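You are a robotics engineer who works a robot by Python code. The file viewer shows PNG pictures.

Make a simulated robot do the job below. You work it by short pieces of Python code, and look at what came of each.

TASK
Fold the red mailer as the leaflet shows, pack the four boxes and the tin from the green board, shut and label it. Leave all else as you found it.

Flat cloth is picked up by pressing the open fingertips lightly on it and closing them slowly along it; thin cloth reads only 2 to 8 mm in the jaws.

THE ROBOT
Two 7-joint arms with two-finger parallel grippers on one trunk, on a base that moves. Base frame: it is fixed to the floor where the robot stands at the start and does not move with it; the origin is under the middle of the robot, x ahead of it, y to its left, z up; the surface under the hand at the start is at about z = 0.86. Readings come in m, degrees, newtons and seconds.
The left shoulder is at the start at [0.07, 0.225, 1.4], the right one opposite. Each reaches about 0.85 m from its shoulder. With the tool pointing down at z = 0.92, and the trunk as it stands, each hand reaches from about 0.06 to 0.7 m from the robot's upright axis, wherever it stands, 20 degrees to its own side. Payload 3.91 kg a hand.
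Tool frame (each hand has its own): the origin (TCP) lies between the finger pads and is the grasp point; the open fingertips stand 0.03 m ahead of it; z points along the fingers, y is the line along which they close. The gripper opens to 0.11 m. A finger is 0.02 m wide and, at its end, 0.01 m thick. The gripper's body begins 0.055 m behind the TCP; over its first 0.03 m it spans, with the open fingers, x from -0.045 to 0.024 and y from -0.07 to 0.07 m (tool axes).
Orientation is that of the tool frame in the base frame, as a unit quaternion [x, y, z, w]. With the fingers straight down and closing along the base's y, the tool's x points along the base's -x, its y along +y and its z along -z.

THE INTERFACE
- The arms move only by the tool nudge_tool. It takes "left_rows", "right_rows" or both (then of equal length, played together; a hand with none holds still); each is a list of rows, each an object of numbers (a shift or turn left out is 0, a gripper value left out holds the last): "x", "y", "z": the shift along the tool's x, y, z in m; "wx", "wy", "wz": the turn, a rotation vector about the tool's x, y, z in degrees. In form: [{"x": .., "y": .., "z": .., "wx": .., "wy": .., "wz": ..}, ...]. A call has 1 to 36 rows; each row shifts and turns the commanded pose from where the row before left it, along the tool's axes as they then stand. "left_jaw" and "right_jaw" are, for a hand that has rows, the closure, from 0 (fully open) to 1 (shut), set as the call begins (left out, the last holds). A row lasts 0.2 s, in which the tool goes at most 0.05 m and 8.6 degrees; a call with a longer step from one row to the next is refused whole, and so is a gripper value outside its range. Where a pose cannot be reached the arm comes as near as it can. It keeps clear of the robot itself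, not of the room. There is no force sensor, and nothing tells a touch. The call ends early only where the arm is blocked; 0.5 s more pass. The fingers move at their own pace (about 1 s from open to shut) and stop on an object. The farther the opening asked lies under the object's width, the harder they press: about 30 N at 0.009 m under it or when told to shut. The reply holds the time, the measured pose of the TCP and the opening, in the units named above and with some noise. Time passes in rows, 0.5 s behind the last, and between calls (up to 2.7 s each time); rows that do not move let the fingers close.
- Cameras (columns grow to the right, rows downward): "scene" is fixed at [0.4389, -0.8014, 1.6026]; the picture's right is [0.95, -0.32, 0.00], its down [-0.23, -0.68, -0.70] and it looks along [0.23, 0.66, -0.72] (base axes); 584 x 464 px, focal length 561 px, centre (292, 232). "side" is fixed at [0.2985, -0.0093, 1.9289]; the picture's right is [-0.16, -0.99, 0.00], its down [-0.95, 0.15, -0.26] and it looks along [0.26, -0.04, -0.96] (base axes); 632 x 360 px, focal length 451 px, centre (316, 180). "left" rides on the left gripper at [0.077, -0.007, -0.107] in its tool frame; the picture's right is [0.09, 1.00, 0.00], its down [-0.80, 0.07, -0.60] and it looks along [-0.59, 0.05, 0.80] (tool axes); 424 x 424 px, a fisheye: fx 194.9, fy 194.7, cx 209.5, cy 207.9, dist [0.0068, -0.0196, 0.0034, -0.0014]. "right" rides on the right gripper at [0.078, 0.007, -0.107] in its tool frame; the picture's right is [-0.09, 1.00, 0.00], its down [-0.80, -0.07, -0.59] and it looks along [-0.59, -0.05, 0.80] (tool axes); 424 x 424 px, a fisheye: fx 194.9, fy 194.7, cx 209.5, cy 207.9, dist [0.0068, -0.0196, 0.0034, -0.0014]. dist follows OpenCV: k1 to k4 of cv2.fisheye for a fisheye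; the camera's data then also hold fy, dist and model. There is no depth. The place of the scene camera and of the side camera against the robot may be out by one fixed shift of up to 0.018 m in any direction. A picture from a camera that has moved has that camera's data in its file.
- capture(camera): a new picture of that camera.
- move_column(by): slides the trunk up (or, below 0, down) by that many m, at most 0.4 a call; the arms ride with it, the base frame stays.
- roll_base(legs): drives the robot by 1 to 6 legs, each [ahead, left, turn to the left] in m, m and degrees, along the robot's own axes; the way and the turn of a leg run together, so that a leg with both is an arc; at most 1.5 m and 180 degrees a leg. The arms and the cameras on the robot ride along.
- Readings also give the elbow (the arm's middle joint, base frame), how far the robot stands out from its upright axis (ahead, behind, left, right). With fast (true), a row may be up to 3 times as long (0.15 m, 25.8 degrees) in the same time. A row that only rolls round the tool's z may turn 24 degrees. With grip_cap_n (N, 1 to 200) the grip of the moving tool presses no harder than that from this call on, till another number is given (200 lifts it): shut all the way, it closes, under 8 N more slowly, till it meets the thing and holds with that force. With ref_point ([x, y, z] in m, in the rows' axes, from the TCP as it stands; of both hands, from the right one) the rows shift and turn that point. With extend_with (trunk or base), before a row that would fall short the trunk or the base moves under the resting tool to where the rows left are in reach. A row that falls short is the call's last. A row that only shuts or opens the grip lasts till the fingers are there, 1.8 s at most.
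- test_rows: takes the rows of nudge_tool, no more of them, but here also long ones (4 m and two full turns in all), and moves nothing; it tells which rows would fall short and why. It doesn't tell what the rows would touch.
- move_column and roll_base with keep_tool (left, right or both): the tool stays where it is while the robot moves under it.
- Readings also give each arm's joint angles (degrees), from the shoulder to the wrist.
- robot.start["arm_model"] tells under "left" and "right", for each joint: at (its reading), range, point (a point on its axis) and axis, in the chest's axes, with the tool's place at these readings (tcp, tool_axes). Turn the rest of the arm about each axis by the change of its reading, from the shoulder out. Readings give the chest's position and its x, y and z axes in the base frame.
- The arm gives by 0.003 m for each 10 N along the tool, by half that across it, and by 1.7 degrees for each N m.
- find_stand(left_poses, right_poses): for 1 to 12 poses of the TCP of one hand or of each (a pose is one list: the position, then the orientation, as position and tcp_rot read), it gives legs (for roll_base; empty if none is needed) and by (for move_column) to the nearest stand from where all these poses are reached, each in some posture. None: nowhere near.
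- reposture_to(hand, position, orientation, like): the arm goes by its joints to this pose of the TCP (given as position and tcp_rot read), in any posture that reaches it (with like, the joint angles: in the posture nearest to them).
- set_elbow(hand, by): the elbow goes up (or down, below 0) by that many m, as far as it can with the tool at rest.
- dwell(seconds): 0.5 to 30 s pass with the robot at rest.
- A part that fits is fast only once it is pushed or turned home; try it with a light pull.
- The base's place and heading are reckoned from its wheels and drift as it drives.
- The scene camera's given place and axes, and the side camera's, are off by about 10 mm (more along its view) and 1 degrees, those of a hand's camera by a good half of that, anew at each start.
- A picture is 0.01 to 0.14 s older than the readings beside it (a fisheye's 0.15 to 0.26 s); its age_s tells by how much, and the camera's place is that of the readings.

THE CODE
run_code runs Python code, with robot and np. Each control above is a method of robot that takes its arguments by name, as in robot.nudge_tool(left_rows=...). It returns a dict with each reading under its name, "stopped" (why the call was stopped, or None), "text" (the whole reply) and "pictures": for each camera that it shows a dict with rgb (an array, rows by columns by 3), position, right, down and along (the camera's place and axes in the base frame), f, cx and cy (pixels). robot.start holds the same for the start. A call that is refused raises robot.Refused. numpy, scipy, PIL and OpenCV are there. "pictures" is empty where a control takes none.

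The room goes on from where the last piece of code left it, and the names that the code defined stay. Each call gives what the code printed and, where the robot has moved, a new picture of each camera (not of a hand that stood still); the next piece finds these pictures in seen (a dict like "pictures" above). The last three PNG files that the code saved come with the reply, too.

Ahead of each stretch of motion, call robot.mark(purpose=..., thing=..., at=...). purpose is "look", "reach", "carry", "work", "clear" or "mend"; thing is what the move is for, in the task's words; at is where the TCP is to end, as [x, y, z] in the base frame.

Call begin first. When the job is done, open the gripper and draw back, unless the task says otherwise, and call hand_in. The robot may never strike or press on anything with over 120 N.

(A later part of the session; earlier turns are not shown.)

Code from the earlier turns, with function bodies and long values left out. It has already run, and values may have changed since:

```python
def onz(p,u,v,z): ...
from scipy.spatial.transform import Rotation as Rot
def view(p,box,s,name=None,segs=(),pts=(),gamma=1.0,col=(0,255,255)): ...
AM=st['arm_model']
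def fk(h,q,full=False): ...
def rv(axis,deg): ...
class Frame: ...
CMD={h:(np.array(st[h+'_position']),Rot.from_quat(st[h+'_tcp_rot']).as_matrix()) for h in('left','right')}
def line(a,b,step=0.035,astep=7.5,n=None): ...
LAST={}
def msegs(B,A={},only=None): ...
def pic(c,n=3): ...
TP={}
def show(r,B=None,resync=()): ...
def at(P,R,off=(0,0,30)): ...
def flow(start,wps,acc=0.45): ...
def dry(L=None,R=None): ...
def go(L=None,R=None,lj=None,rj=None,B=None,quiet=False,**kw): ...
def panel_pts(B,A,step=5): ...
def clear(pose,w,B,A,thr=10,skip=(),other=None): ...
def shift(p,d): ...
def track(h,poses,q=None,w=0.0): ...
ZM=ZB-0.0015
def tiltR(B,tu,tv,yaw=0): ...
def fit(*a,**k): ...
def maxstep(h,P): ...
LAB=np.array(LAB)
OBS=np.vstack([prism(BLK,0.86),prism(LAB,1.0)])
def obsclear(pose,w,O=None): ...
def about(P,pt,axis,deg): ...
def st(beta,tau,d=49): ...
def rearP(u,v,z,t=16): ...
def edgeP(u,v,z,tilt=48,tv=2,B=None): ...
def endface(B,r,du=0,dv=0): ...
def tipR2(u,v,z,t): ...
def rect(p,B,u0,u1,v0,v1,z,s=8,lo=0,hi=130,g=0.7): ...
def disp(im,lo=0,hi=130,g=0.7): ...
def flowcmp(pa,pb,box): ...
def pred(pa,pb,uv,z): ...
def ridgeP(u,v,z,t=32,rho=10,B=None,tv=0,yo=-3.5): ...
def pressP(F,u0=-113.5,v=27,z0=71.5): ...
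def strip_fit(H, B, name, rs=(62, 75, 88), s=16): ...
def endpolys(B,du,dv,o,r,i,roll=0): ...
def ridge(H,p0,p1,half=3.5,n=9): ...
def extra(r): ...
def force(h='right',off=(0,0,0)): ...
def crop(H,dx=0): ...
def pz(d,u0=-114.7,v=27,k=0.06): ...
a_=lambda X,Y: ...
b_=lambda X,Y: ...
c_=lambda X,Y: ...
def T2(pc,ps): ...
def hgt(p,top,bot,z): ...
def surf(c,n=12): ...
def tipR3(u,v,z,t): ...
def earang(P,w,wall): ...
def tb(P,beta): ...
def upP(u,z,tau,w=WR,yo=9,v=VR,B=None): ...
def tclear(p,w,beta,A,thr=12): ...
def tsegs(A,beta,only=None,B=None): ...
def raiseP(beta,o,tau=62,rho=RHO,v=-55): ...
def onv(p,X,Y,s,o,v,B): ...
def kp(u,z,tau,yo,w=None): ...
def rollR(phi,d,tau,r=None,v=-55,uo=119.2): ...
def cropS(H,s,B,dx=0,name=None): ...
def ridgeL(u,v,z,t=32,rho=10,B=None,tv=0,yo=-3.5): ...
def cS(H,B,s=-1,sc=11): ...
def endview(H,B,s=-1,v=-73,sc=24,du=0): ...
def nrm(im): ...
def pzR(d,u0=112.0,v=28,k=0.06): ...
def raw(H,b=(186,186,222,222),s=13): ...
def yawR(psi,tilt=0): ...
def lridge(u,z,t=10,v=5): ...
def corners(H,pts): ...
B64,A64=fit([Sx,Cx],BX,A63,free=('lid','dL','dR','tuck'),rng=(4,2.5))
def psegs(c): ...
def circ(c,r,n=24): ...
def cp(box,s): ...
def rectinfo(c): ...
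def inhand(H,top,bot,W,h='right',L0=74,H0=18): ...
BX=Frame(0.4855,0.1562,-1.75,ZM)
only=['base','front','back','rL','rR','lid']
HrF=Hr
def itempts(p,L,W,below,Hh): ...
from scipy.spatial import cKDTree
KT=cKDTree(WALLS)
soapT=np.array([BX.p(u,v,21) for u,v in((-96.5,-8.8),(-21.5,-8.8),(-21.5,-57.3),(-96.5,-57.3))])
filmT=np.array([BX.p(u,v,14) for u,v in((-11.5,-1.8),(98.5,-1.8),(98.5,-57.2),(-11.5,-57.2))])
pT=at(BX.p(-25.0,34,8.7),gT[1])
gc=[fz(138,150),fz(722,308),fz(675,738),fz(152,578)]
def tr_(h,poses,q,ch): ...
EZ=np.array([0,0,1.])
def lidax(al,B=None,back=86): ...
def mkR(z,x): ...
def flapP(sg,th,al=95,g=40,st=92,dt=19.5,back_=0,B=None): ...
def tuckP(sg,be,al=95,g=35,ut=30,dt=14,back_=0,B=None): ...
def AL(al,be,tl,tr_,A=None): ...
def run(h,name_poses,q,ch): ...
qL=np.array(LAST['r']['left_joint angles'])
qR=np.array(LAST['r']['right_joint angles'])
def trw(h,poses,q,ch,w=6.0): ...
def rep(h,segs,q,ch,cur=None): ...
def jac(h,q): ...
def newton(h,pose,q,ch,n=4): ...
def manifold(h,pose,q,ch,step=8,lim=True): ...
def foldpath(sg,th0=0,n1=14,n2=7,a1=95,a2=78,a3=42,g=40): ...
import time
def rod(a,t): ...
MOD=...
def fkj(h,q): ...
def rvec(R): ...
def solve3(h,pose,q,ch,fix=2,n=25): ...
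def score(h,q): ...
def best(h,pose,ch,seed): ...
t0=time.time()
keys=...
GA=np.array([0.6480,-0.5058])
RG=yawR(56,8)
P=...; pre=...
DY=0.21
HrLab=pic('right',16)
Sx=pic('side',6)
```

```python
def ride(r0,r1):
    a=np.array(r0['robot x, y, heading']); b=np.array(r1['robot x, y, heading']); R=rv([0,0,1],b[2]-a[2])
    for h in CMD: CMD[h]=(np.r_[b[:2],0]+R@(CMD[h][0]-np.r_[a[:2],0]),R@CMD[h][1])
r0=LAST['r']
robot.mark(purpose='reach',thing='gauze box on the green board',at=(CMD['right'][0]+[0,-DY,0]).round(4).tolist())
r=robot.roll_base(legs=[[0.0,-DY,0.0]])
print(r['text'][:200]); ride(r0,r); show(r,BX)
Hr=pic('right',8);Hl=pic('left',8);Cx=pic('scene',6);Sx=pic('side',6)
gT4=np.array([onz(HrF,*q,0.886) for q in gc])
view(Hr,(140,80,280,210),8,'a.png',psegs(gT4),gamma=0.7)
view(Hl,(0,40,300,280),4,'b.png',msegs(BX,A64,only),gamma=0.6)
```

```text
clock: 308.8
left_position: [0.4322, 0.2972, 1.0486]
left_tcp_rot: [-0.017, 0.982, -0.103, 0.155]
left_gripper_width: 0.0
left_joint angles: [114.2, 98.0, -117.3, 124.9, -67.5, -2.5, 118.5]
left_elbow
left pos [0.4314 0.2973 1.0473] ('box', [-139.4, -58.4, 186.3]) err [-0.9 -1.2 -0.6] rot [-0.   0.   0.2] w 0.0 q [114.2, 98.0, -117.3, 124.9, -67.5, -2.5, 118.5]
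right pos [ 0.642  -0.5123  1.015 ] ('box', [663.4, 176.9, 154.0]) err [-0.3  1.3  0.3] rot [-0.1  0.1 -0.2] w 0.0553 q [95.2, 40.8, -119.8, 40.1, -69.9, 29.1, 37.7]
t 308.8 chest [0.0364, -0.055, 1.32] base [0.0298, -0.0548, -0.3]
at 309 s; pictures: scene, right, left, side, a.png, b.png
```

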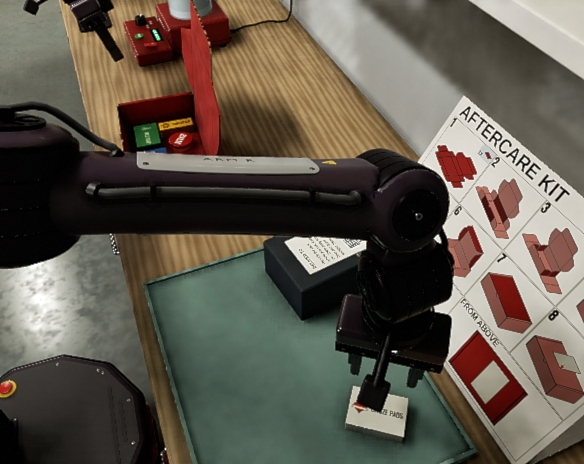

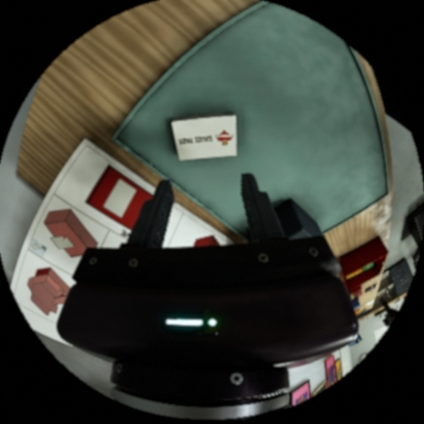

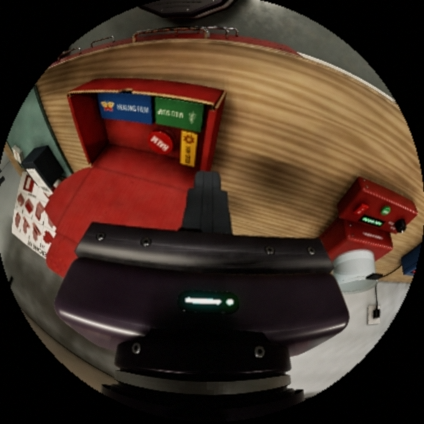

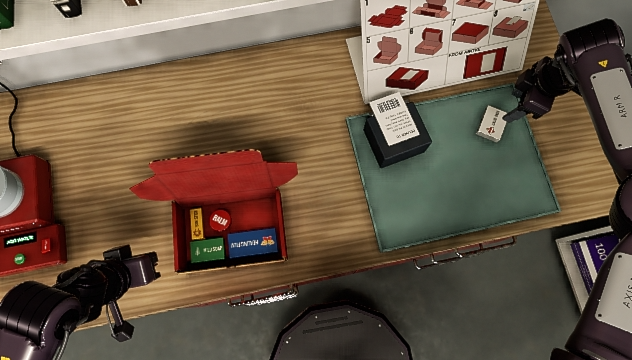

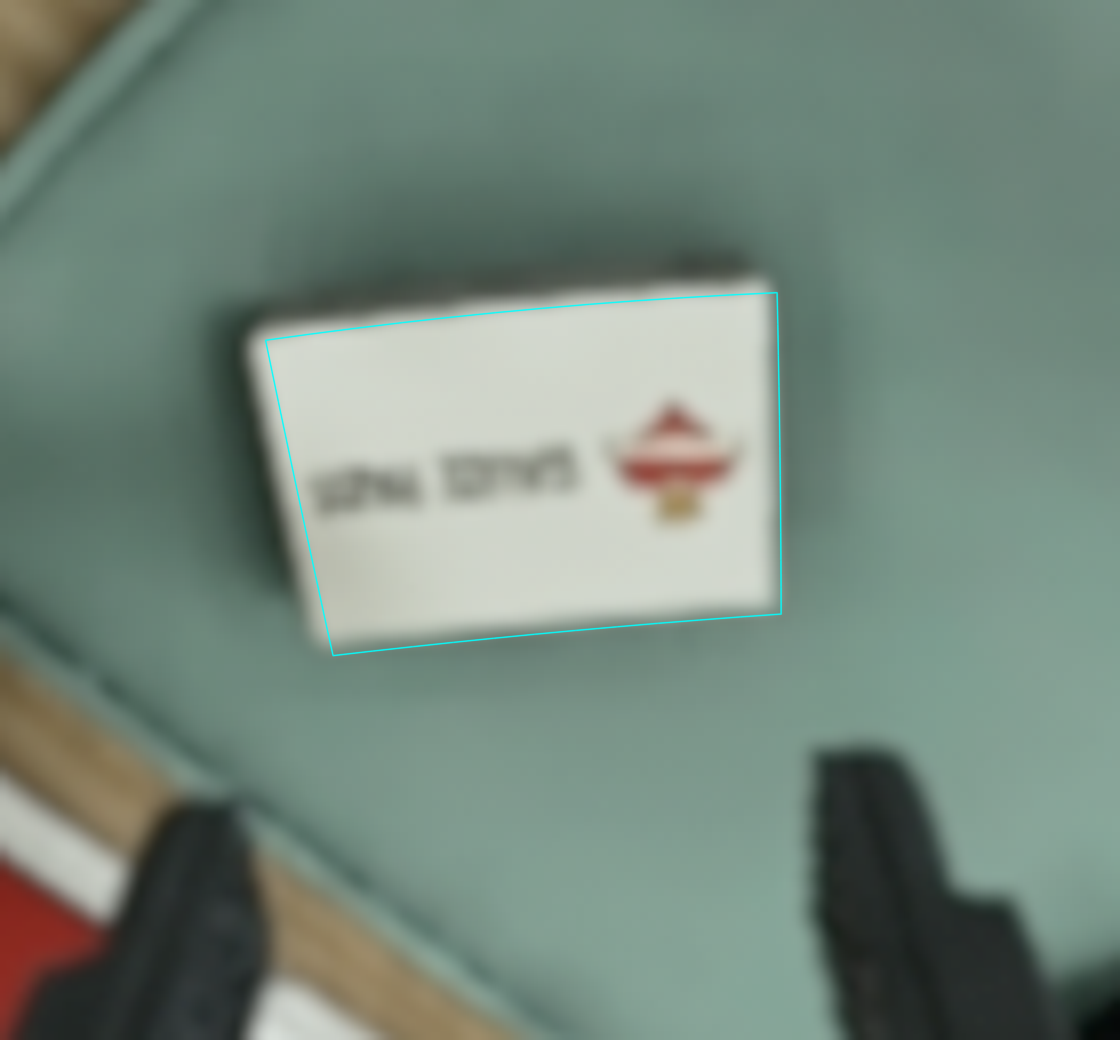

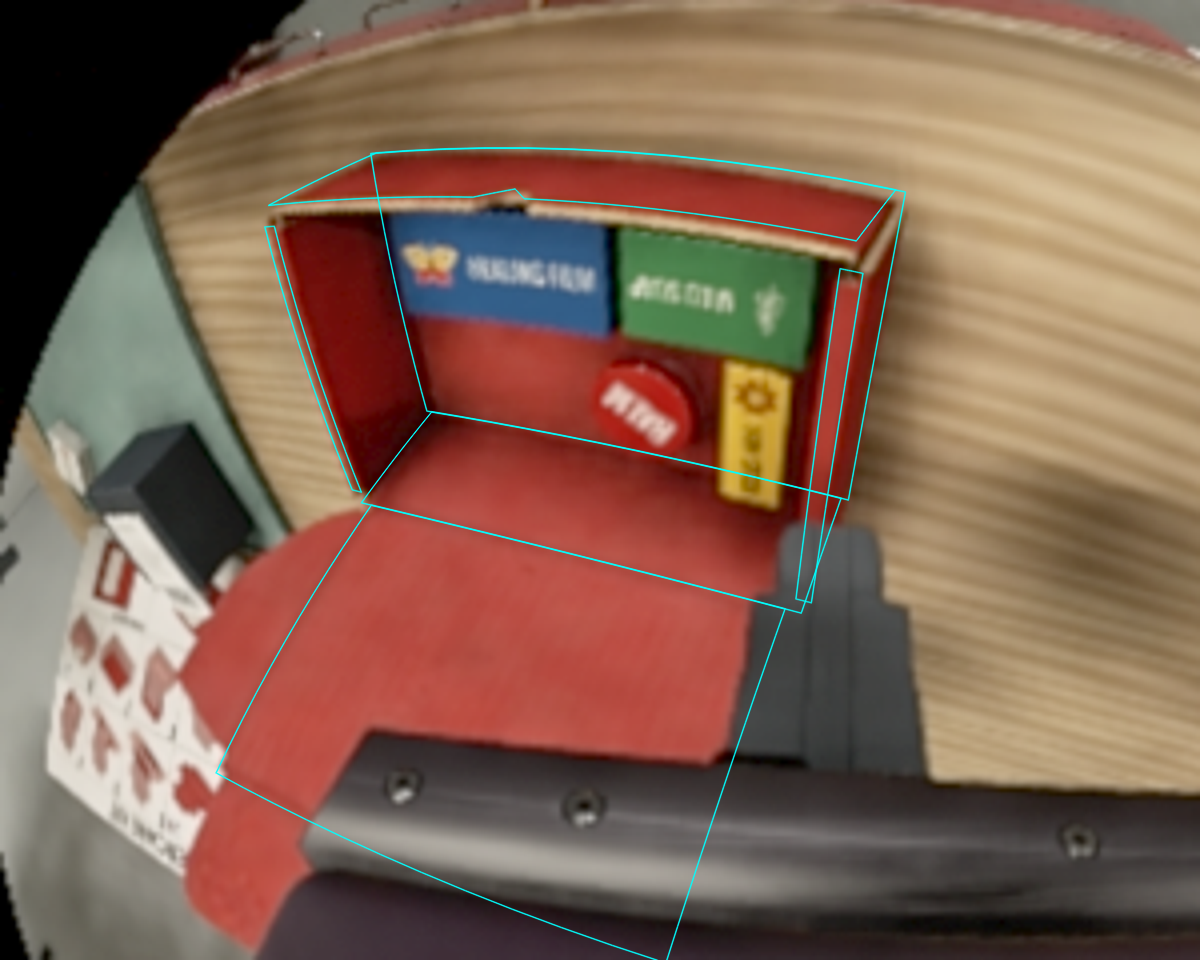

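```python
f=cp((140,80),8); gc2=[f(248,328),f(772,277),f(775,603),f(318,648)]
for z in(0.882,0.886): print(z,rectinfo([onz(Hr,*q,z) for q in gc2]))
c,_,an=rectinfo([onz(Hr,*q,0.885) for q in gc2])
gG=at([c[0]-0.001,c[1],0.8735],yawR(an-90,8))
P=flow(CMD['right'],[(shift(gG,[0,0,45]),0.09,0.0),(gG,0.11)])
t=dry(R=P); print(t,len(P),[round(p[0][2]-0.03,3) for p in P])
if 'every row' in t:
    robot.mark(purpose='reach',thing='gauze box',at=gG[0].round(4).tolist())
    r=go(R=P,rj=1-0.096/0.11,B=BX)
    r=go(R=[gG],rj=1.0,grip_cap_n=14,B=BX)
    Hr=pic('right',6)
    view(Hr,(130,110,290,250),7,'a.png',gamma=0.6)
```

```text
0.882 (array([ 0.6489, -0.5068,  0.882 ]), array([78.4, 57.1, 77. , 58.3]), np.float64(146.2))
0.886 (array([ 0.6477, -0.5081,  0.886 ]), array([77. , 56.1, 75.6, 57.2]), np.float64(146.2))
every row is in reach 7 [np.float64(0.971), np.float64(0.955), np.float64(0.939), np.float64(0.923), np.float64(0.905), np.float64(0.886), np.float64(0.873)]
left pos [0.4314 0.2983 1.0483] ('box', [-140.4, -58.4, 187.3]) err [-1.9 -1.2  0.4] rot [-0.2 -0.2  0.2] w 0.0 q [114.2, 98.0, -117.3, 124.9, -67.5, -2.5, 118.5]
right pos [ 0.6461 -0.5086  0.9017] ('box', [659.6, 180.8, 40.7]) err [-2.7  1.3 -1.5] rot [0.  0.1 0.2] w 0.0953 q [78.5, 29.7, -123.8, 20.8, -57.0, 38.2, 38.9]
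t 311.2 chest [0.0367, -0.0545, 1.3194] base [0.0298, -0.0548, -0.3]
left pos [0.4313 0.2983 1.0483] ('box', [-140.4, -58.5, 187.3]) err [-1.9 -1.3  0.4] rot [-0.2 -0.2  0.1] w 0.0 q [114.2, 98.0, -117.3, 124.9, -67.6, -2.5, 118.5]
right pos [ 0.6447 -0.5083  0.903 ] ('box', [659.4, 179.5, 42.0]) err [-2.9 -0.  -0.2] rot [-0.   0.4  0.3] w 0.0733 q [78.5, 29.8, -123.7, 20.7, -57.2, 38.4, 38.5]
t 313.2 chest [0.0366, -0.0545, 1.3195] base [0.0298, -0.0548, -0.3]
at 313 s; pictures: scene, right, side, a.png
```

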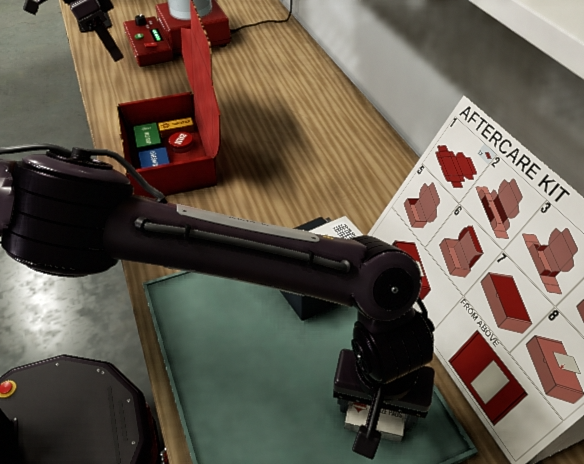

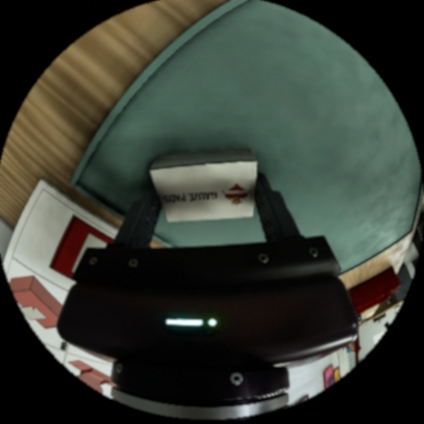

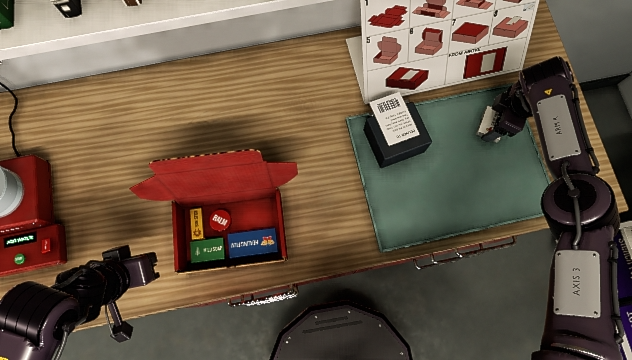

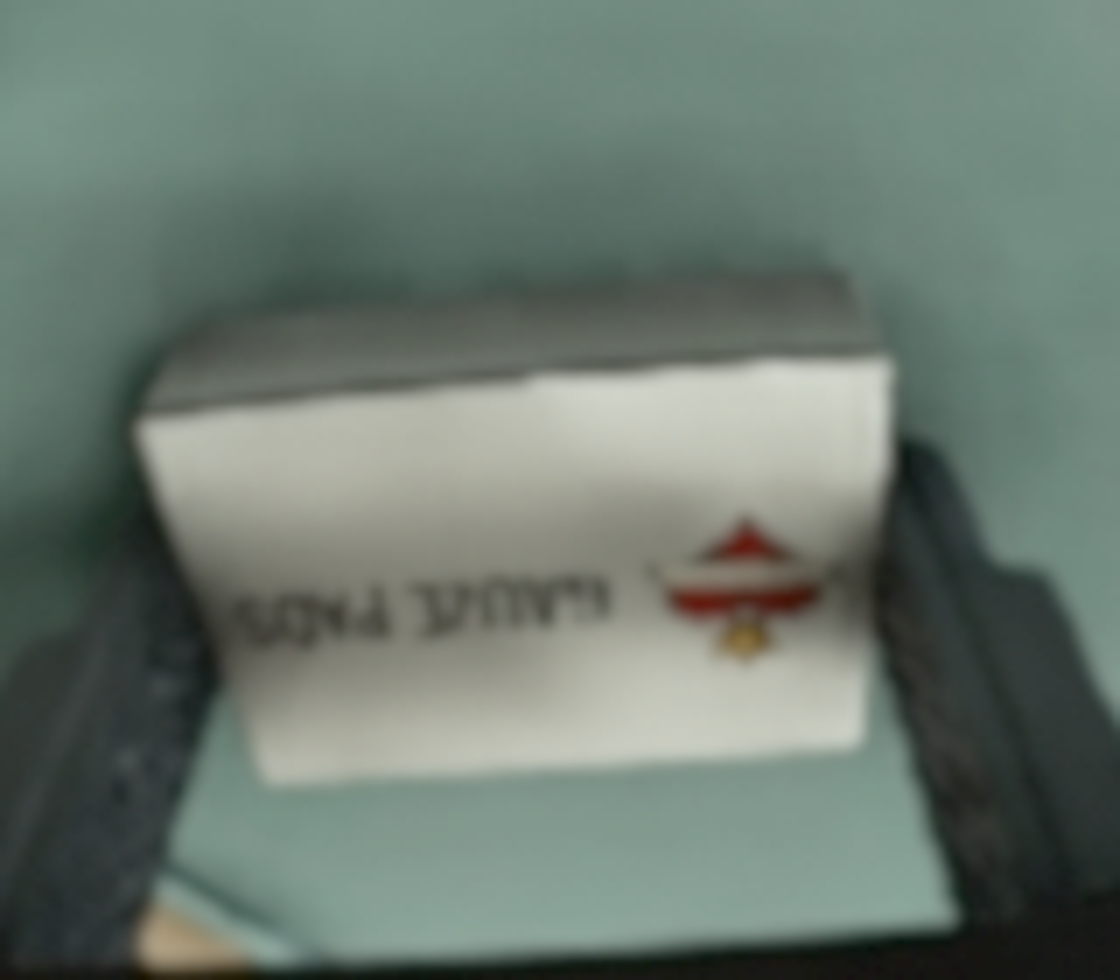

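```python
f=cp((130,110),7)
xsG=inhand(Hr,[f(135,425),f(893,357),f(862,748),f(267,785)],[f(200,325),f(843,272)],74.5,L0=55,H0=21)
ch=np.array([-0.054,0.155,1.38])
for g in(35,45):
    print('g',g)
    for be,bk,seed in((4,60,[100,35,-100,70,-50,36,61]),(4,0,[95,31,-100,70,-45,31,60]),(40,0,[90,45,-100,100,-20,-10,30]),(75,0,[70,45,-100,100,20,-20,0]),(110,0,[50,35,-100,80,60,-8,-30])):
        o=best('left',tuckP(-1,be,g=g,back_=bk),ch,seed); print('  ',be,bk,[(q[2],sc) for sc,q in o if sc>-5],max(o)[1])
for n,p,seed in(('place',at(BX.p(53,36,10),yawR(BX.ang,8)),[70,10,-100,50,-60,-5,150]),('V',at(BX.p(0,-45,120),tiltR(BX,0,25,90)),[60,20,-100,80,-50,-30,80]),('shut',at(BX.p(0,-70,72),tiltR(BX,0,20,90)),[60,20,-100,80,-50,-30,80])):
    o=best('right',p,ch,seed); print(n,[(q[2],sc) for sc,q in o if sc>-5],max(o)[1])
```

```text
ahead 0.6 left -0.6 top over tips 10.6 length 55.6 height 20.9 yaw 0.0 res 1.9 | bottom z 0.863
g 35
   4 60 [(-140, 7), (-130, 17), (-120, 27), (-110, 25), (-100, 15), (-90, 7), (-80, 1), (-70, -4)] [103, 21, -120, 57, -46, 51, 53]
   4 0 [(-140, 7), (-130, 17), (-120, 27), (-110, 31), (-100, 21), (-90, 13), (-80, 6), (-70, 2), (-60, -2), (-50, -4)] [94, 17, -110, 51, -53, 43, 46]
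   40 0 [(-140, 7), (-130, 17), (-120, 27), (-110, 37), (-100, 47), (-90, 50), (-80, 45), (-70, 40), (-60, 35), (-50, 30), (-40, 25), (-30, 20), (-20, 15), (-10, 11), (0, 7)] [78, 42, -90, 91, -34, -3, 30]
   75 0 [(-140, 7), (-130, 17), (-120, 27), (-110, 37), (-100, 45), (-90, 45), (-80, 45), (-70, 45), (-60, 45), (-50, 45), (-40, 45), (-30, 44), (-20, 42), (-10, 32), (0, 20)] [65, 47, -100, 99, 14, -15, -6]
   110 0 [(-140, 7), (-130, 14), (-120, 19), (-110, 25), (-100, 31), (-90, 37), (-80, 43), (-70, 51), (-60, 54), (-50, 51), (-40, 47), (-30, 42), (-20, 35), (-10, 28), (0, 21)] [24, 31, -60, 81, 25, 20, -55]
g 45
   4 60 [(-140, 7), (-130, 17), (-120, 27), (-110, 36), (-100, 24), (-90, 13), (-80, 5), (-70, -1)] [96, 26, -110, 55, -48, 52, 46]
   4 0 [(-140, 7), (-130, 17), (-120, 27), (-110, 37), (-100, 30), (-90, 20), (-80, 11), (-70, 5), (-60, 0), (-50, -2), (-40, -4)] [91, 22, -110, 54, -42, 48, 50]
   40 0 [(-140, 7), (-130, 17), (-120, 27), (-110, 37), (-100, 47), (-90, 56), (-80, 50), (-70, 44), (-60, 39), (-50, 33), (-40, 27), (-30, 21), (-20, 15), (-10, 10), (0, 5)] [75, 43, -90, 87, -28, 10, 26]
   75 0 [(-140, 7), (-130, 17), (-120, 27), (-110, 37), (-100, 47), (-90, 50), (-80, 50), (-70, 50), (-60, 50), (-50, 50), (-40, 51), (-30, 51), (-20, 46), (-10, 37), (0, 27)] [25, 36, -40, 93, -21, -1, -34]
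   110 0 [(-140, 7), (-130, 17), (-120, 24), (-110, 30), (-100, 37), (-90, 44), (-80, 51), (-70, 59), (-60, 57), (-50, 54), (-40, 51), (-30, 46), (-20, 40), (-10, 33), (0, 26)] [33, 36, -70, 77, 24, 26, -47]
place [(-140, 7), (-130, 17), (-120, 25), (-110, 26), (-100, 22), (-90, 20), (-80, 18), (-70, 17), (-60, 18), (-50, 19), (-40, 17), (-30, 11)] [74, 5, -110, 50, -58, -5, 140]
V [(-140, 7), (-130, 17), (-120, 24), (-110, 17), (-100, 11), (-90, 6), (-80, 1), (-70, -3)] [95, 6, -120, 95, -60, -23, 90]
shut [(-140, 7), (-130, 17), (-120, 25), (-110, 19), (-100, 14), (-90, 9), (-80, 6), (-70, 2), (-60, 0), (-50, 0), (-40, 4)] [88, 6, -120, 91, -59, -23, 87]
at 313 s; pictures: none, as the robot has not moved
```

```python
DB=np.array([-0.09,0.211,0])
post=at([0.44,0.092,0.975],yawR(BX.ang,8)); preR=(post[0]-DB,post[1])
P=flow(CMD['right'],[(shift(gG,[-12,8,85]),0.14,0.035),(at([0.535,-0.33,0.985],yawR(25,8)),0.225,0.07),(preR,0.225)])
OBk=np.vstack([OBS]); KB=cKDTree(OBS)
for i,p in enumerate(P): print(i,(p[0]+p[1][:,2]*0.03).round(3).tolist(),obsclear(p,0.074,OBS),round(KB.query(itempts(p,56,75,11,21))[0].min()*1000))
for t in np.linspace(0,1,8):
    p=(preR[0]+DB*t,preR[1]); print(round(t,2),clear(p,0.074,BX,A64,40),round(KT.query(itempts(p,56,75,11,21))[0].min()*1000))
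print(dry(R=P))
```

```text
0 [0.645, -0.506, 0.889] (140, 'body') 138
1 [0.641, -0.504, 0.915] (144, 'fing') 136
2 [0.636, -0.499, 0.941] (139, 'tip') 130
3 [0.621, -0.476, 0.962] (117, 'tip') 105
4 [0.6, -0.44, 0.968] (85, 'tip') 71
5 [0.579, -0.404, 0.973] (68, 'tip') 47
6 [0.559, -0.368, 0.979] (69, 'tip') 42
7 [0.544, -0.328, 0.982] (63, 'tip') 41
8 [0.535, -0.287, 0.983] (61, 'tip') 41
9 [0.533, -0.245, 0.981] (60, 'tip') 39
10 [0.532, -0.203, 0.979] (57, 'tip') 36
11 [0.531, -0.162, 0.977] (55, 'tip') 37
12 [0.53, -0.133, 0.976] (65, 'tip') 54
13 [0.53, -0.119, 0.975] (73, 'tip') 64
0.0 {} 78
0.14 {} 55
0.29 {} 40
0.43 {} 44
0.57 {} 34
0.71 {} 34
0.86 {} 34
1.0 {} 35
every row is in reach
at 313 s; pictures: scene, side
```

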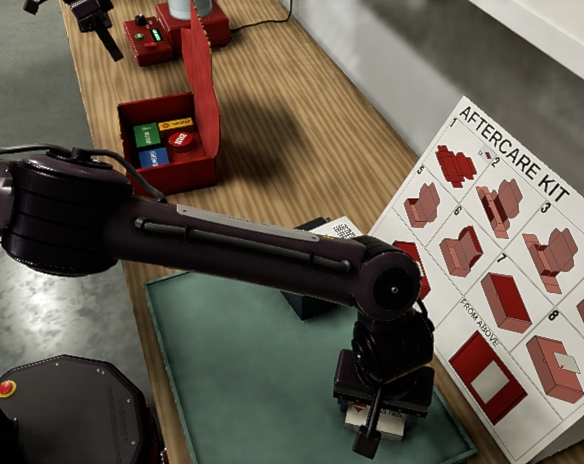

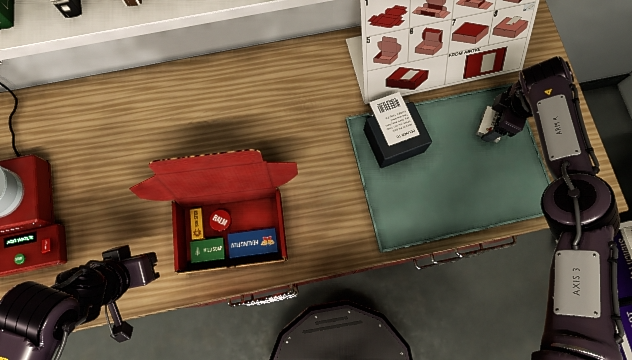

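```python
robot.mark(purpose='carry',thing='gauze box',at=post[0].round(4).tolist())
r=go(R=P,B=BX)
r0=LAST['r']
hd=np.radians(r0['robot x, y, heading'][2]); leg=[DB[0]*np.cos(hd)+DB[1]*np.sin(hd),-DB[0]*np.sin(hd)+DB[1]*np.cos(hd),0.0]
if not r0.get('stopped'):
    r=robot.roll_base(legs=[[round(float(x),4) for x in leg]]); ride(r0,r); show(r,BX)
    Hr=pic('right',10);Hl=pic('left',8);Cx=pic('scene',6);Sx=pic('side',6)
    view(Hr,(90,70,390,270),4.4,'a.png',msegs(BX,A64,only)+psegs(soapT)+psegs(filmT)+circ(BX.p(-23.8,35.5,19),0.0245),gamma=0.55)
```

```text
left pos [0.4309 0.2996 1.0463] ('box', [-141.7, -58.9, 185.3]) err [-3.2 -1.7 -1.6] rot [-0.1 -0.2  0.2] w 0.0 q [114.6, 97.9, -117.1, 125.0, -68.1, -2.3, 118.8]
right pos [ 0.5288 -0.1133  1.0039] ('box', [268.0, 51.5, 142.9]) err [-5.7  2.8 -0.8] rot [-0.1  0.3 -0.4] w 0.0734 q [92.5, 22.2, -102.3, 93.7, -75.8, -6.1, 163.2]
t 317.1 chest [0.0365, -0.0526, 1.316] base [0.0298, -0.0548, -0.3]
left pos [0.3434 0.5085 1.0476] ('box', [-347.7, -152.8, 186.6]) err [-3.7  3.  -0.3] rot [-0.1 -0.2  0.1] w 0.0 q [114.6, 97.9, -117.1, 125.1, -68.1, -2.3, 118.9]
right pos [0.438  0.0953 1.0044] ('box', [62.3, -45.6, 143.4]) err [-6.2  5.7 -0.3] rot [-0.  -0.  -0.4] w 0.0734 q [92.6, 21.9, -102.3, 93.9, -76.1, -6.2, 163.5]
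t 319.6 chest [-0.0547, 0.16, 1.3162] base [-0.0637, 0.1551, -0.5]
at 320 s; pictures: scene, right, left, side, a.png
```

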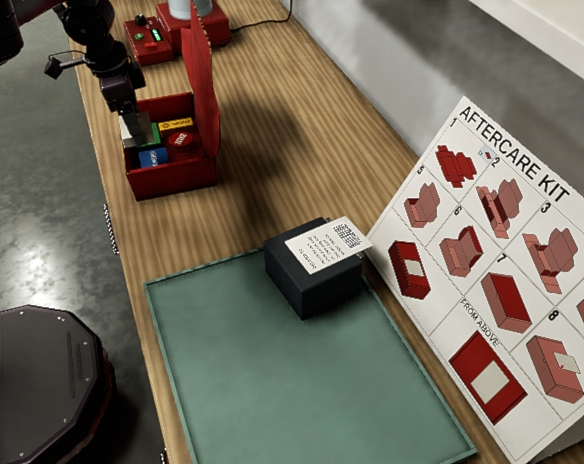

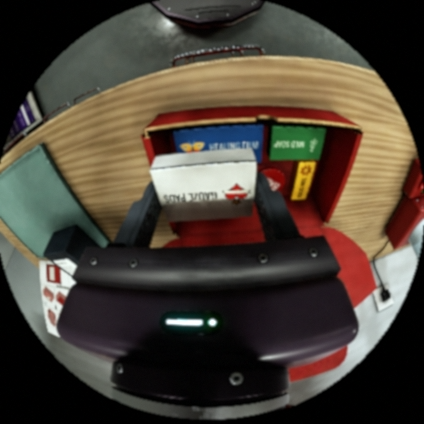

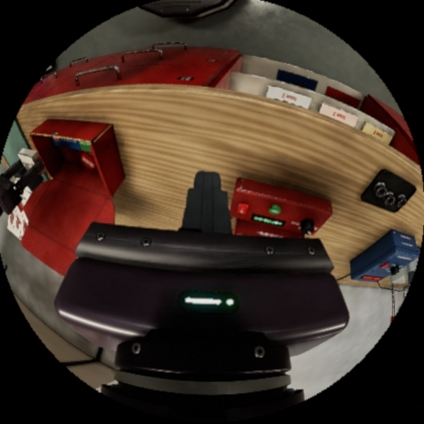

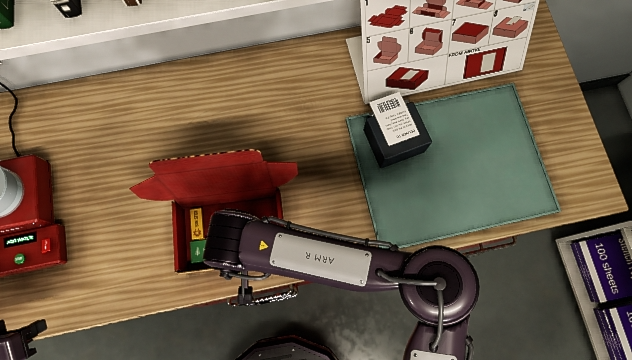

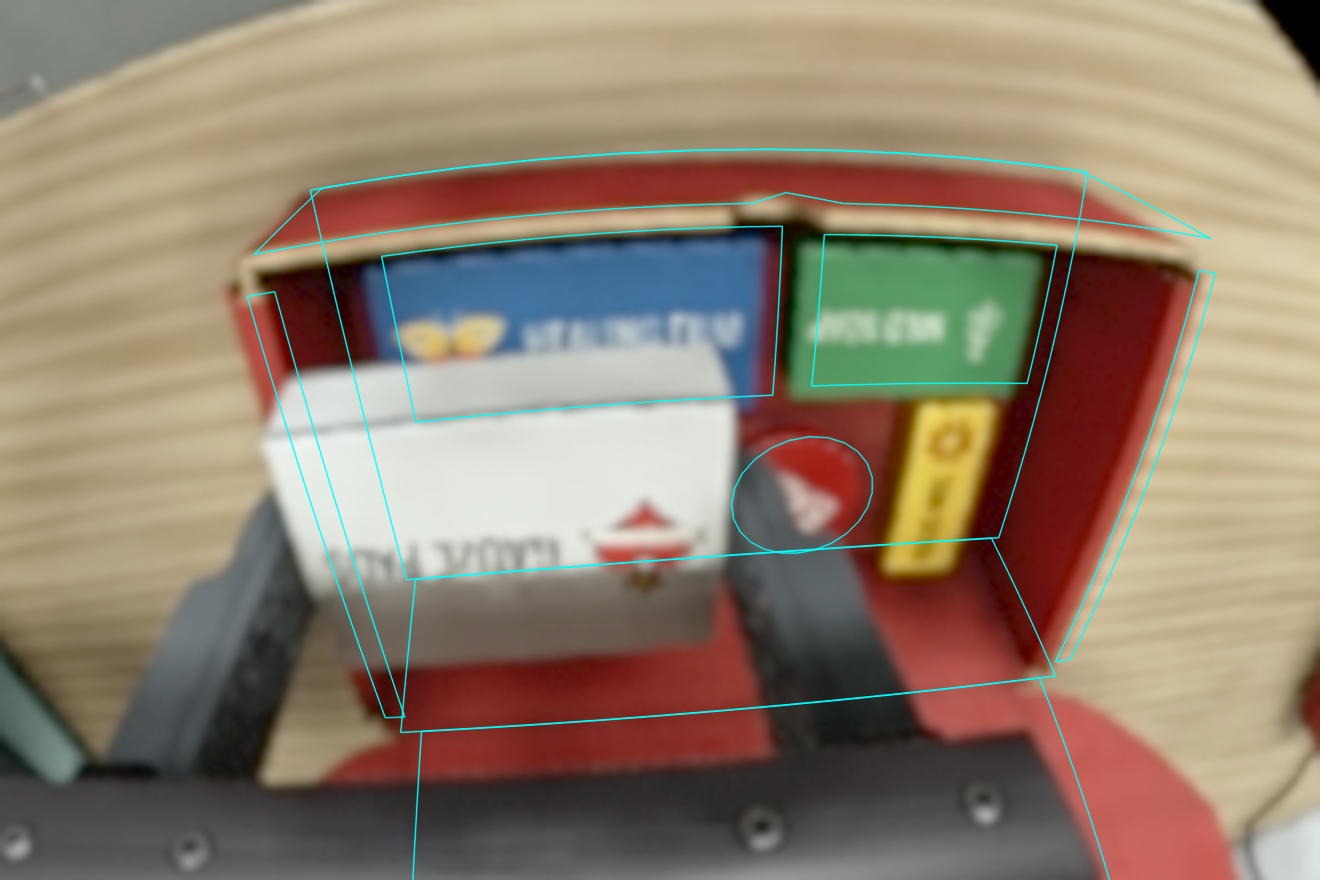

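```python
f=cp((90,70),4.4)
def bz_(H,f,pts,B=None): return [np.round((B or BX).inv(onz(H,*f(x,y),ZM+z/1000))[:2],1).tolist() for x,y,z in pts]
print('corners',bz_(Hr,f,[(227,290,68.5),(1198,268,68.5),(1040,672,68.5),(350,672,69)]))
print('notch',bz_(Hr,f,[(732,217,67),(821,216,67)]),'front top',bz_(Hr,f,[(250,264,67),(500,230,67),(1000,226,67),(1185,252,67)]))
print('soap',bz_(Hr,f,[(803,243,21),(1042,252,21),(1015,397,21),(790,398,21)]))
print('film',bz_(Hr,f,[(363,265,14),(767,237,14),(757,410,14)]))
print('sun',bz_(Hr,f,[(918,402,22.5),(997,402,22.5),(955,577,22.5),(882,575,22.5)]))
view(Hr,(135,115,175,165),14,'a.png',gamma=0.5)
view(Hr,(250,115,375,240),8,'b.png',gamma=0.5)
print(r['text'])
```

```text
corners [[122.0, -75.3], [-111.2, -73.6], [-107.1, 78.2], [123.5, 49.4]]
notch [[14.2, -78.8], [-5.2, -78.9]] front top [[115.8, -79.7], [62.0, -79.2], [-48.6, -78.2], [-106.5, -76.9]]
soap [[-15.7, -54.6], [-91.7, -54.5], [-93.3, -3.4], [-15.2, -4.7]]
film [[104.0, -55.3], [-7.3, -53.9], [-7.0, 3.6]]
sun [[-57.1, -2.8], [-85.9, -2.5], [-88.5, 74.3], [-57.5, 70.5]]
clock: 319.6
left_position: [0.3432, 0.5098, 1.0463]
left_tcp_rot: [-0.014, 0.982, -0.105, 0.154]
left_gripper_width: 0.0
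left_joint angles: [114.6, 97.9, -117.1, 125.1, -68.1, -2.3, 118.9]
left_elbow: [-0.0014, 0.6804, 1.2968]
right_position: [0.4379, 0.0972, 1.0053]
right_tcp_rot: [0.021, 0.997, -0.001, 0.07]
right_gripper_width: 0.0734
right_joint angles: [92.6, 21.9, -102.3, 93.9, -76.1, -6.2, 163.5]
right_elbow: [0.2923, -0.165, 1.3245]
trunk travel left (down, up): [-0.812, 0.128]
robot x, y, heading: [-0.0637, 0.1551, -0.5]
stands out: [0.533, 0.265, 0.595, 0.385]
chest position: [-0.0547, 0.16, 1.3162]
chest axes: [[0.9999, -0.0111, -0.0032], [0.0111, 0.9999, -0.0021], [0.0033, 0.0021, 1.0]]
at 320 s; pictures: a.png, b.png
```

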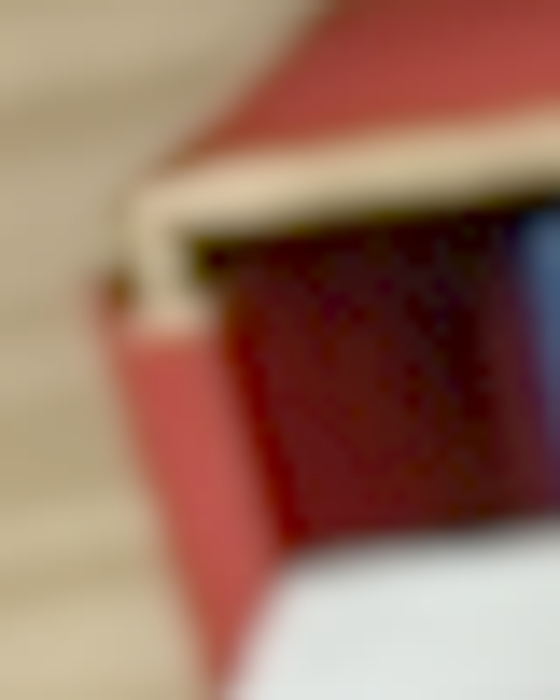

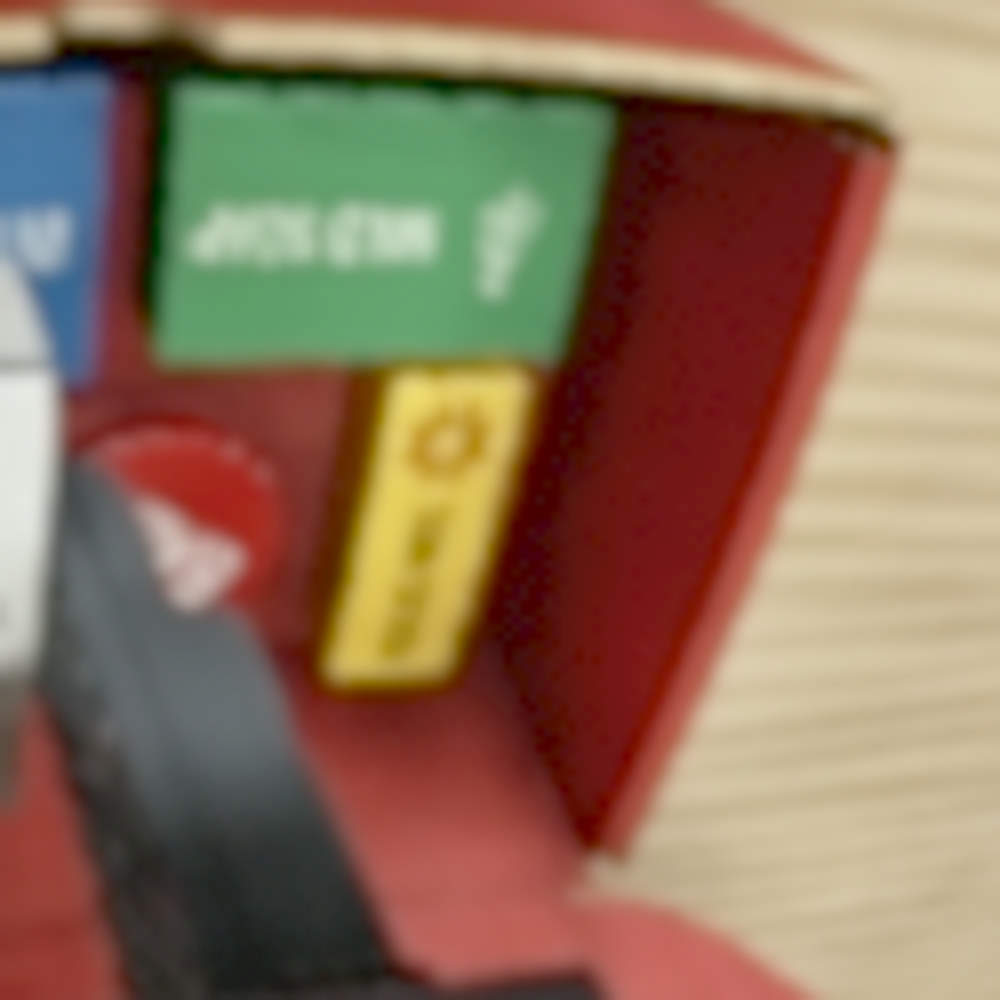

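```python
BF=BX; BX=Frame(*BF.p(4.3,2.7,0)[:2],BF.ang-0.55,ZM)
for h in CMD: CMD[h]=TP[h]
pG=at(BX.p(52.7,36.5,10.8),yawR(BX.ang,8))
P=flow(CMD['right'],[(shift(pG,BX.M@[0,-5,88]),0.18,0.025),(shift(pG,BX.M@[0,-2,55]),0.13,0),(shift(pG,[0,0,20]),0.13,0),(pG,0.06)])
KT=cKDTree(np.vstack([v for k,v in panel_pts(BX,A64).items() if k!='base' and not k.startswith('slot')]))
for i,p in enumerate(P): print(i,BX.inv(p[0]+p[1][:,2]*0.03).round(0).tolist(),clear(p,0.074,BX,A64,10),round(KT.query(itempts(p,56,75,10,21))[0].min()*1000))
t=dry(R=P); print(t)
if 'every row' in t:
    robot.mark(purpose='carry',thing='gauze box',at=pG[0].round(4).tolist())
    r=go(R=P,B=BX); print(force())
    Hr=pic('right',6); view(Hr,(90,50,390,270),4.2,'a.png',msegs(BX,A64,only),gamma=0.45)
    Cx=pic('scene',4); view(Cx,(110,50,240,210),6,'b.png',gamma=0.6)
```

```text
0 [57.0, -30.0, 111.0] {} 36
1 [55.0, -3.0, 106.0] {} 33
2 [53.0, 26.0, 96.0] {} 27
3 [53.0, 34.0, 74.0] {} 19
4 [53.0, 35.0, 51.0] {'fing/rR': 8.3, 'fing/iR': 8.3} 15
5 [53.0, 36.0, 31.0] {'fing/rR': 7.8, 'fing/iR': 7.8} 13
6 [53.0, 37.0, 20.0] {'fing/rR': 7.8, 'fing/iR': 7.8} 12
7 [53.0, 37.0, 11.0] {'tip/base': 9.5, 'fing/rR': 7.8, 'fing/iR': 7.8, 'tip/table': 9.7} 12
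every row is in reach
left pos [0.3438 0.508  1.0476] ('box', [-350.1, -158.5, 186.6]) err [ 0.4  0.4 -0. ] rot [-0.  0. -0.] w 0.0 q [114.9, 98.0, -116.7, 125.3, -68.7, -2.1, 119.1]
right pos [0.5184 0.0982 0.9024] ('box', [52.4, 32.4, 41.4]) err [-0.3  0.1  0.9] rot [ 0.  -0.1 -0.1] w 0.0734 q [83.0, 9.9, -109.6, 62.8, -63.7, -3.7, 146.4]
t 321.6 chest [-0.0538, 0.1595, 1.3129] base [-0.0637, 0.155, -0.5]
along 3 N, across by twist 2 N, across defl 0.4 mm
at 322 s; pictures: scene, right, side, a.png, b.png
```

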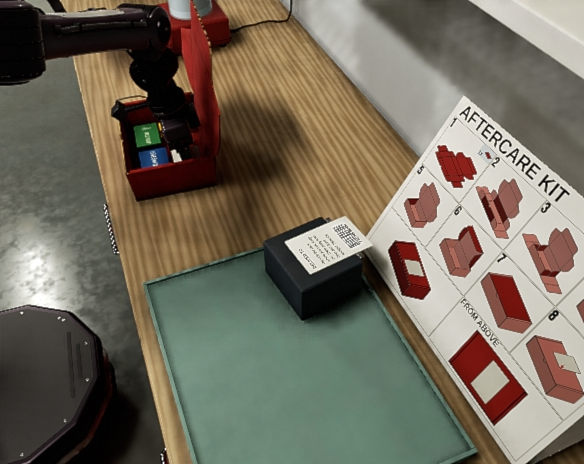

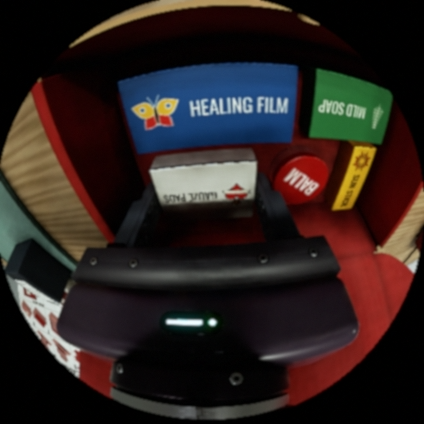

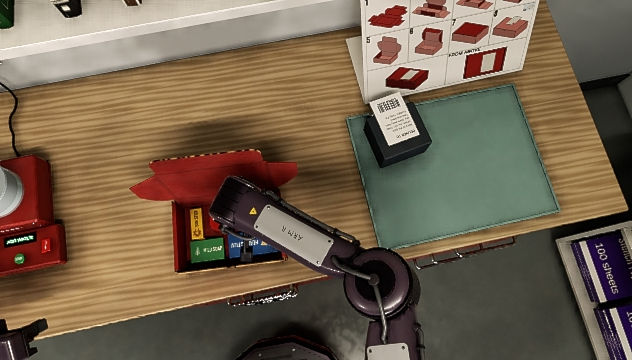

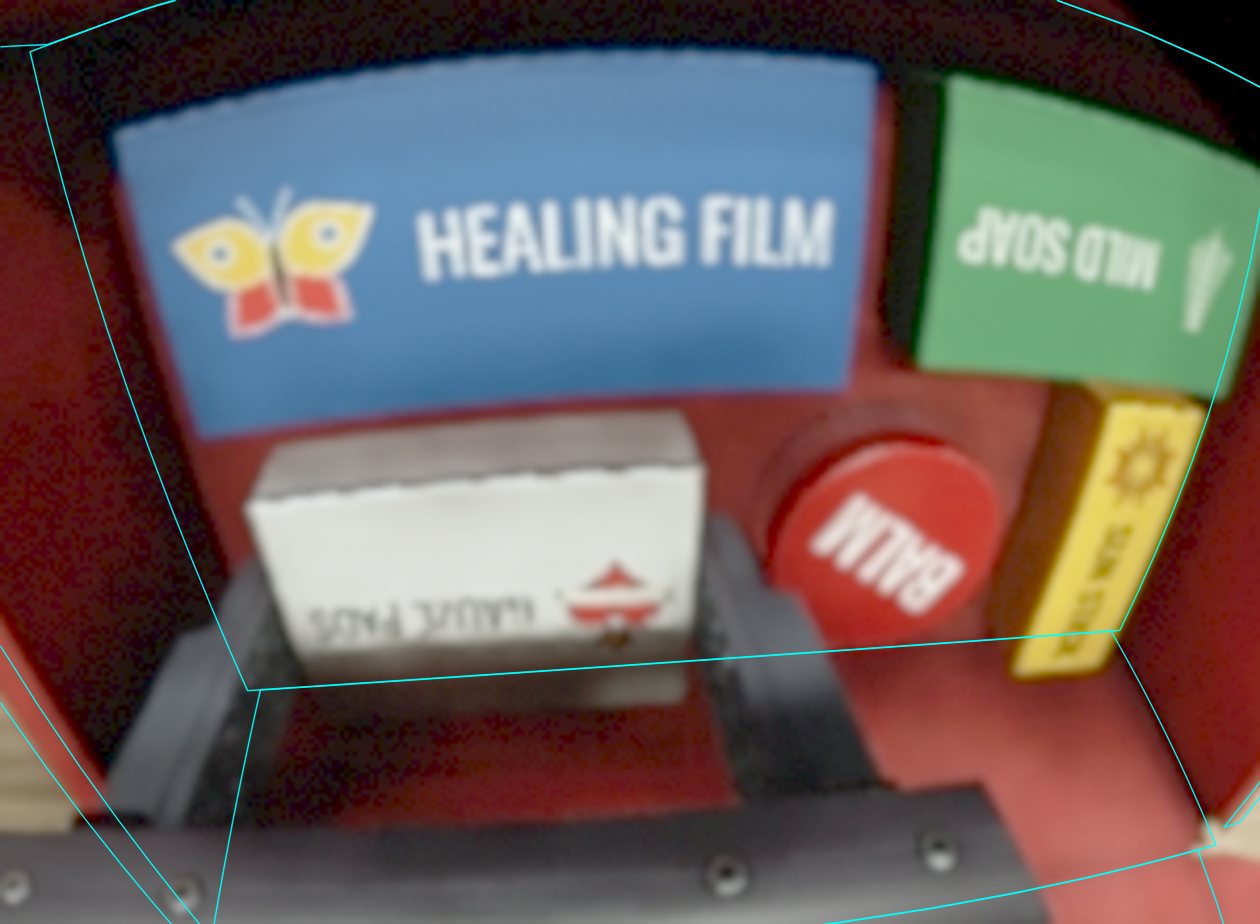

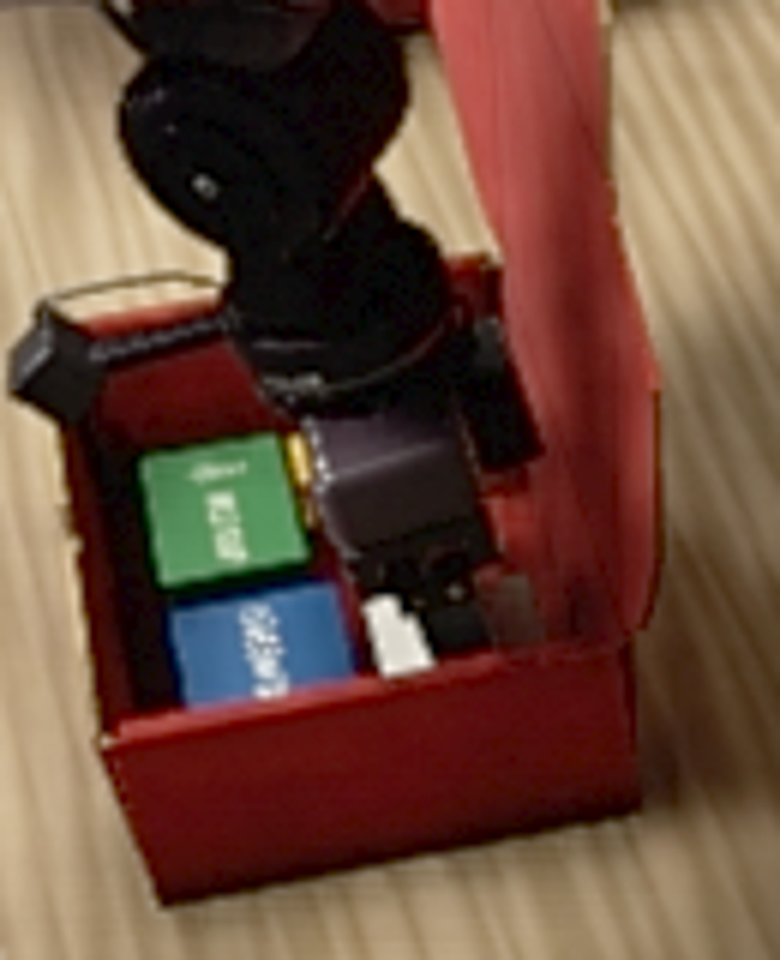

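```python
robot.mark(purpose='clear',thing='gauze box',at=(pG[0]+[0,0,0.07]).round(4).tolist())
r=go(R=[pG],rj=1-0.080/0.11,B=BX,quiet=True)
r=robot.move_column(by=0.07)
for h in CMD: CMD[h]=shift(CMD[h],[0,0,70])
show(r,BX)
Sx=pic('side',8);Cx=pic('scene',8)
B65,A65=fit([Sx,Cx],BF,A64,free=('lid','dL','dR','tuck'),rng=(4,2.5))
A65={**A64,'lid':-1.4,'tuck':4.2,'dL':15,'dR':0.5}
AL0=95.4
preRf=flapP(1,0.5,AL0,back_=72); preLt=tuckP(-1,4,AL0,g=40,ut=40,dt=16,back_=85)
PR=flow(CMD['right'],[(at(BX.p(62,22,108),yawR(BX.ang+8,8)),0.15,0.02),(shift(about(preRf,preRf[0],EZ,-20),BX.M@[0,-55,-10]),0.225,0.04),(preRf,0.15)])
PL=flow(CMD['left'],[(shift(preLt,BX.M@[-35,-50,8]),0.225,0.04),(preLt,0.15)])
for i,p in enumerate(PR): print('R',i,BX.inv(p[0]+p[1][:,2]*0.03).round(0).tolist(),clear(p,0.08 if i<5 else 0.026,BX,A65,16))
for i,p in enumerate(PL): print('L',i,BX.inv(p[0]+p[1][:,2]*0.03).round(0).tolist(),clear(p,0.026,BX,A65,16))
print(dry(L=PL,R=PR),maxstep('left',PL),maxstep('right',PR))
```

```text
left pos [0.3432 0.508  1.1168] ('box', [-350.1, -159.1, 255.8]) err [ 0.4 -0.2 -0.8] rot [-0.1  0.1 -0.1] w 0.0 q [113.8, 98.0, -116.3, 125.2, -68.1, -2.3, 119.0]
right pos [0.5181 0.0986 0.9705] ('box', [52.0, 32.1, 109.5]) err [-0.7 -0.2 -1. ] rot [-0.1 -0.1 -0. ] w 0.0802 q [82.7, 9.6, -109.8, 62.2, -63.5, -3.5, 146.2]
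t 324.2 chest [-0.0531, 0.1602, 1.3863] base [-0.0637, 0.155, -0.5]
fit [487.49 155.17  -2.28] {'lid': np.float64(-1.3), 'dL': np.float64(14.7), 'dR': np.float64(0.1), 'tuck': np.float64(3.1)} n [292, 350] med 0.81
R 0 [56.0, 31.0, 91.0] {}
R 1 [63.0, 24.0, 107.0] {}
R 2 [75.0, 26.0, 119.0] {}
R 3 [88.0, 30.0, 130.0] {}
R 4 [101.0, 33.0, 141.0] {}
R 5 [114.0, 36.0, 152.0] {}
R 6 [126.0, 38.0, 163.0] {}
R 7 [139.0, 41.0, 175.0] {}
R 8 [152.0, 43.0, 186.0] {}
R 9 [165.0, 45.0, 197.0] {}
R 10 [172.0, 52.0, 205.0] {}
R 11 [173.0, 64.0, 209.0] {}
R 12 [173.0, 76.0, 212.0] {}
R 13 [173.0, 88.0, 214.0] {}
R 14 [173.0, 94.0, 215.0] {}
L 0 [-338.0, -143.0, 231.0] {}
L 1 [-324.0, -129.0, 236.0] {}
L 2 [-305.0, -112.0, 243.0] {}
L 3 [-286.0, -95.0, 250.0] {}
L 4 [-268.0, -78.0, 256.0] {}
L 5 [-249.0, -61.0, 263.0] {}
L 6 [-231.0, -44.0, 270.0] {}
L 7 [-213.0, -28.0, 277.0] {}
L 8 [-195.0, -12.0, 283.0] {}
L 9 [-177.0, 4.0, 290.0] {}
L 10 [-159.0, 20.0, 296.0] {}
L 11 [-141.0, 37.0, 303.0] {}
L 12 [-119.0, 62.0, 304.0] {}
L 13 [-103.0, 85.0, 301.0] {}
L 14 [-95.0, 97.0, 299.0] {}
every row is in reach (np.float64(0.034), np.float64(7.8)) (np.float64(0.02), np.float64(7.7))
at 324 s; pictures: scene, right, left, side
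```

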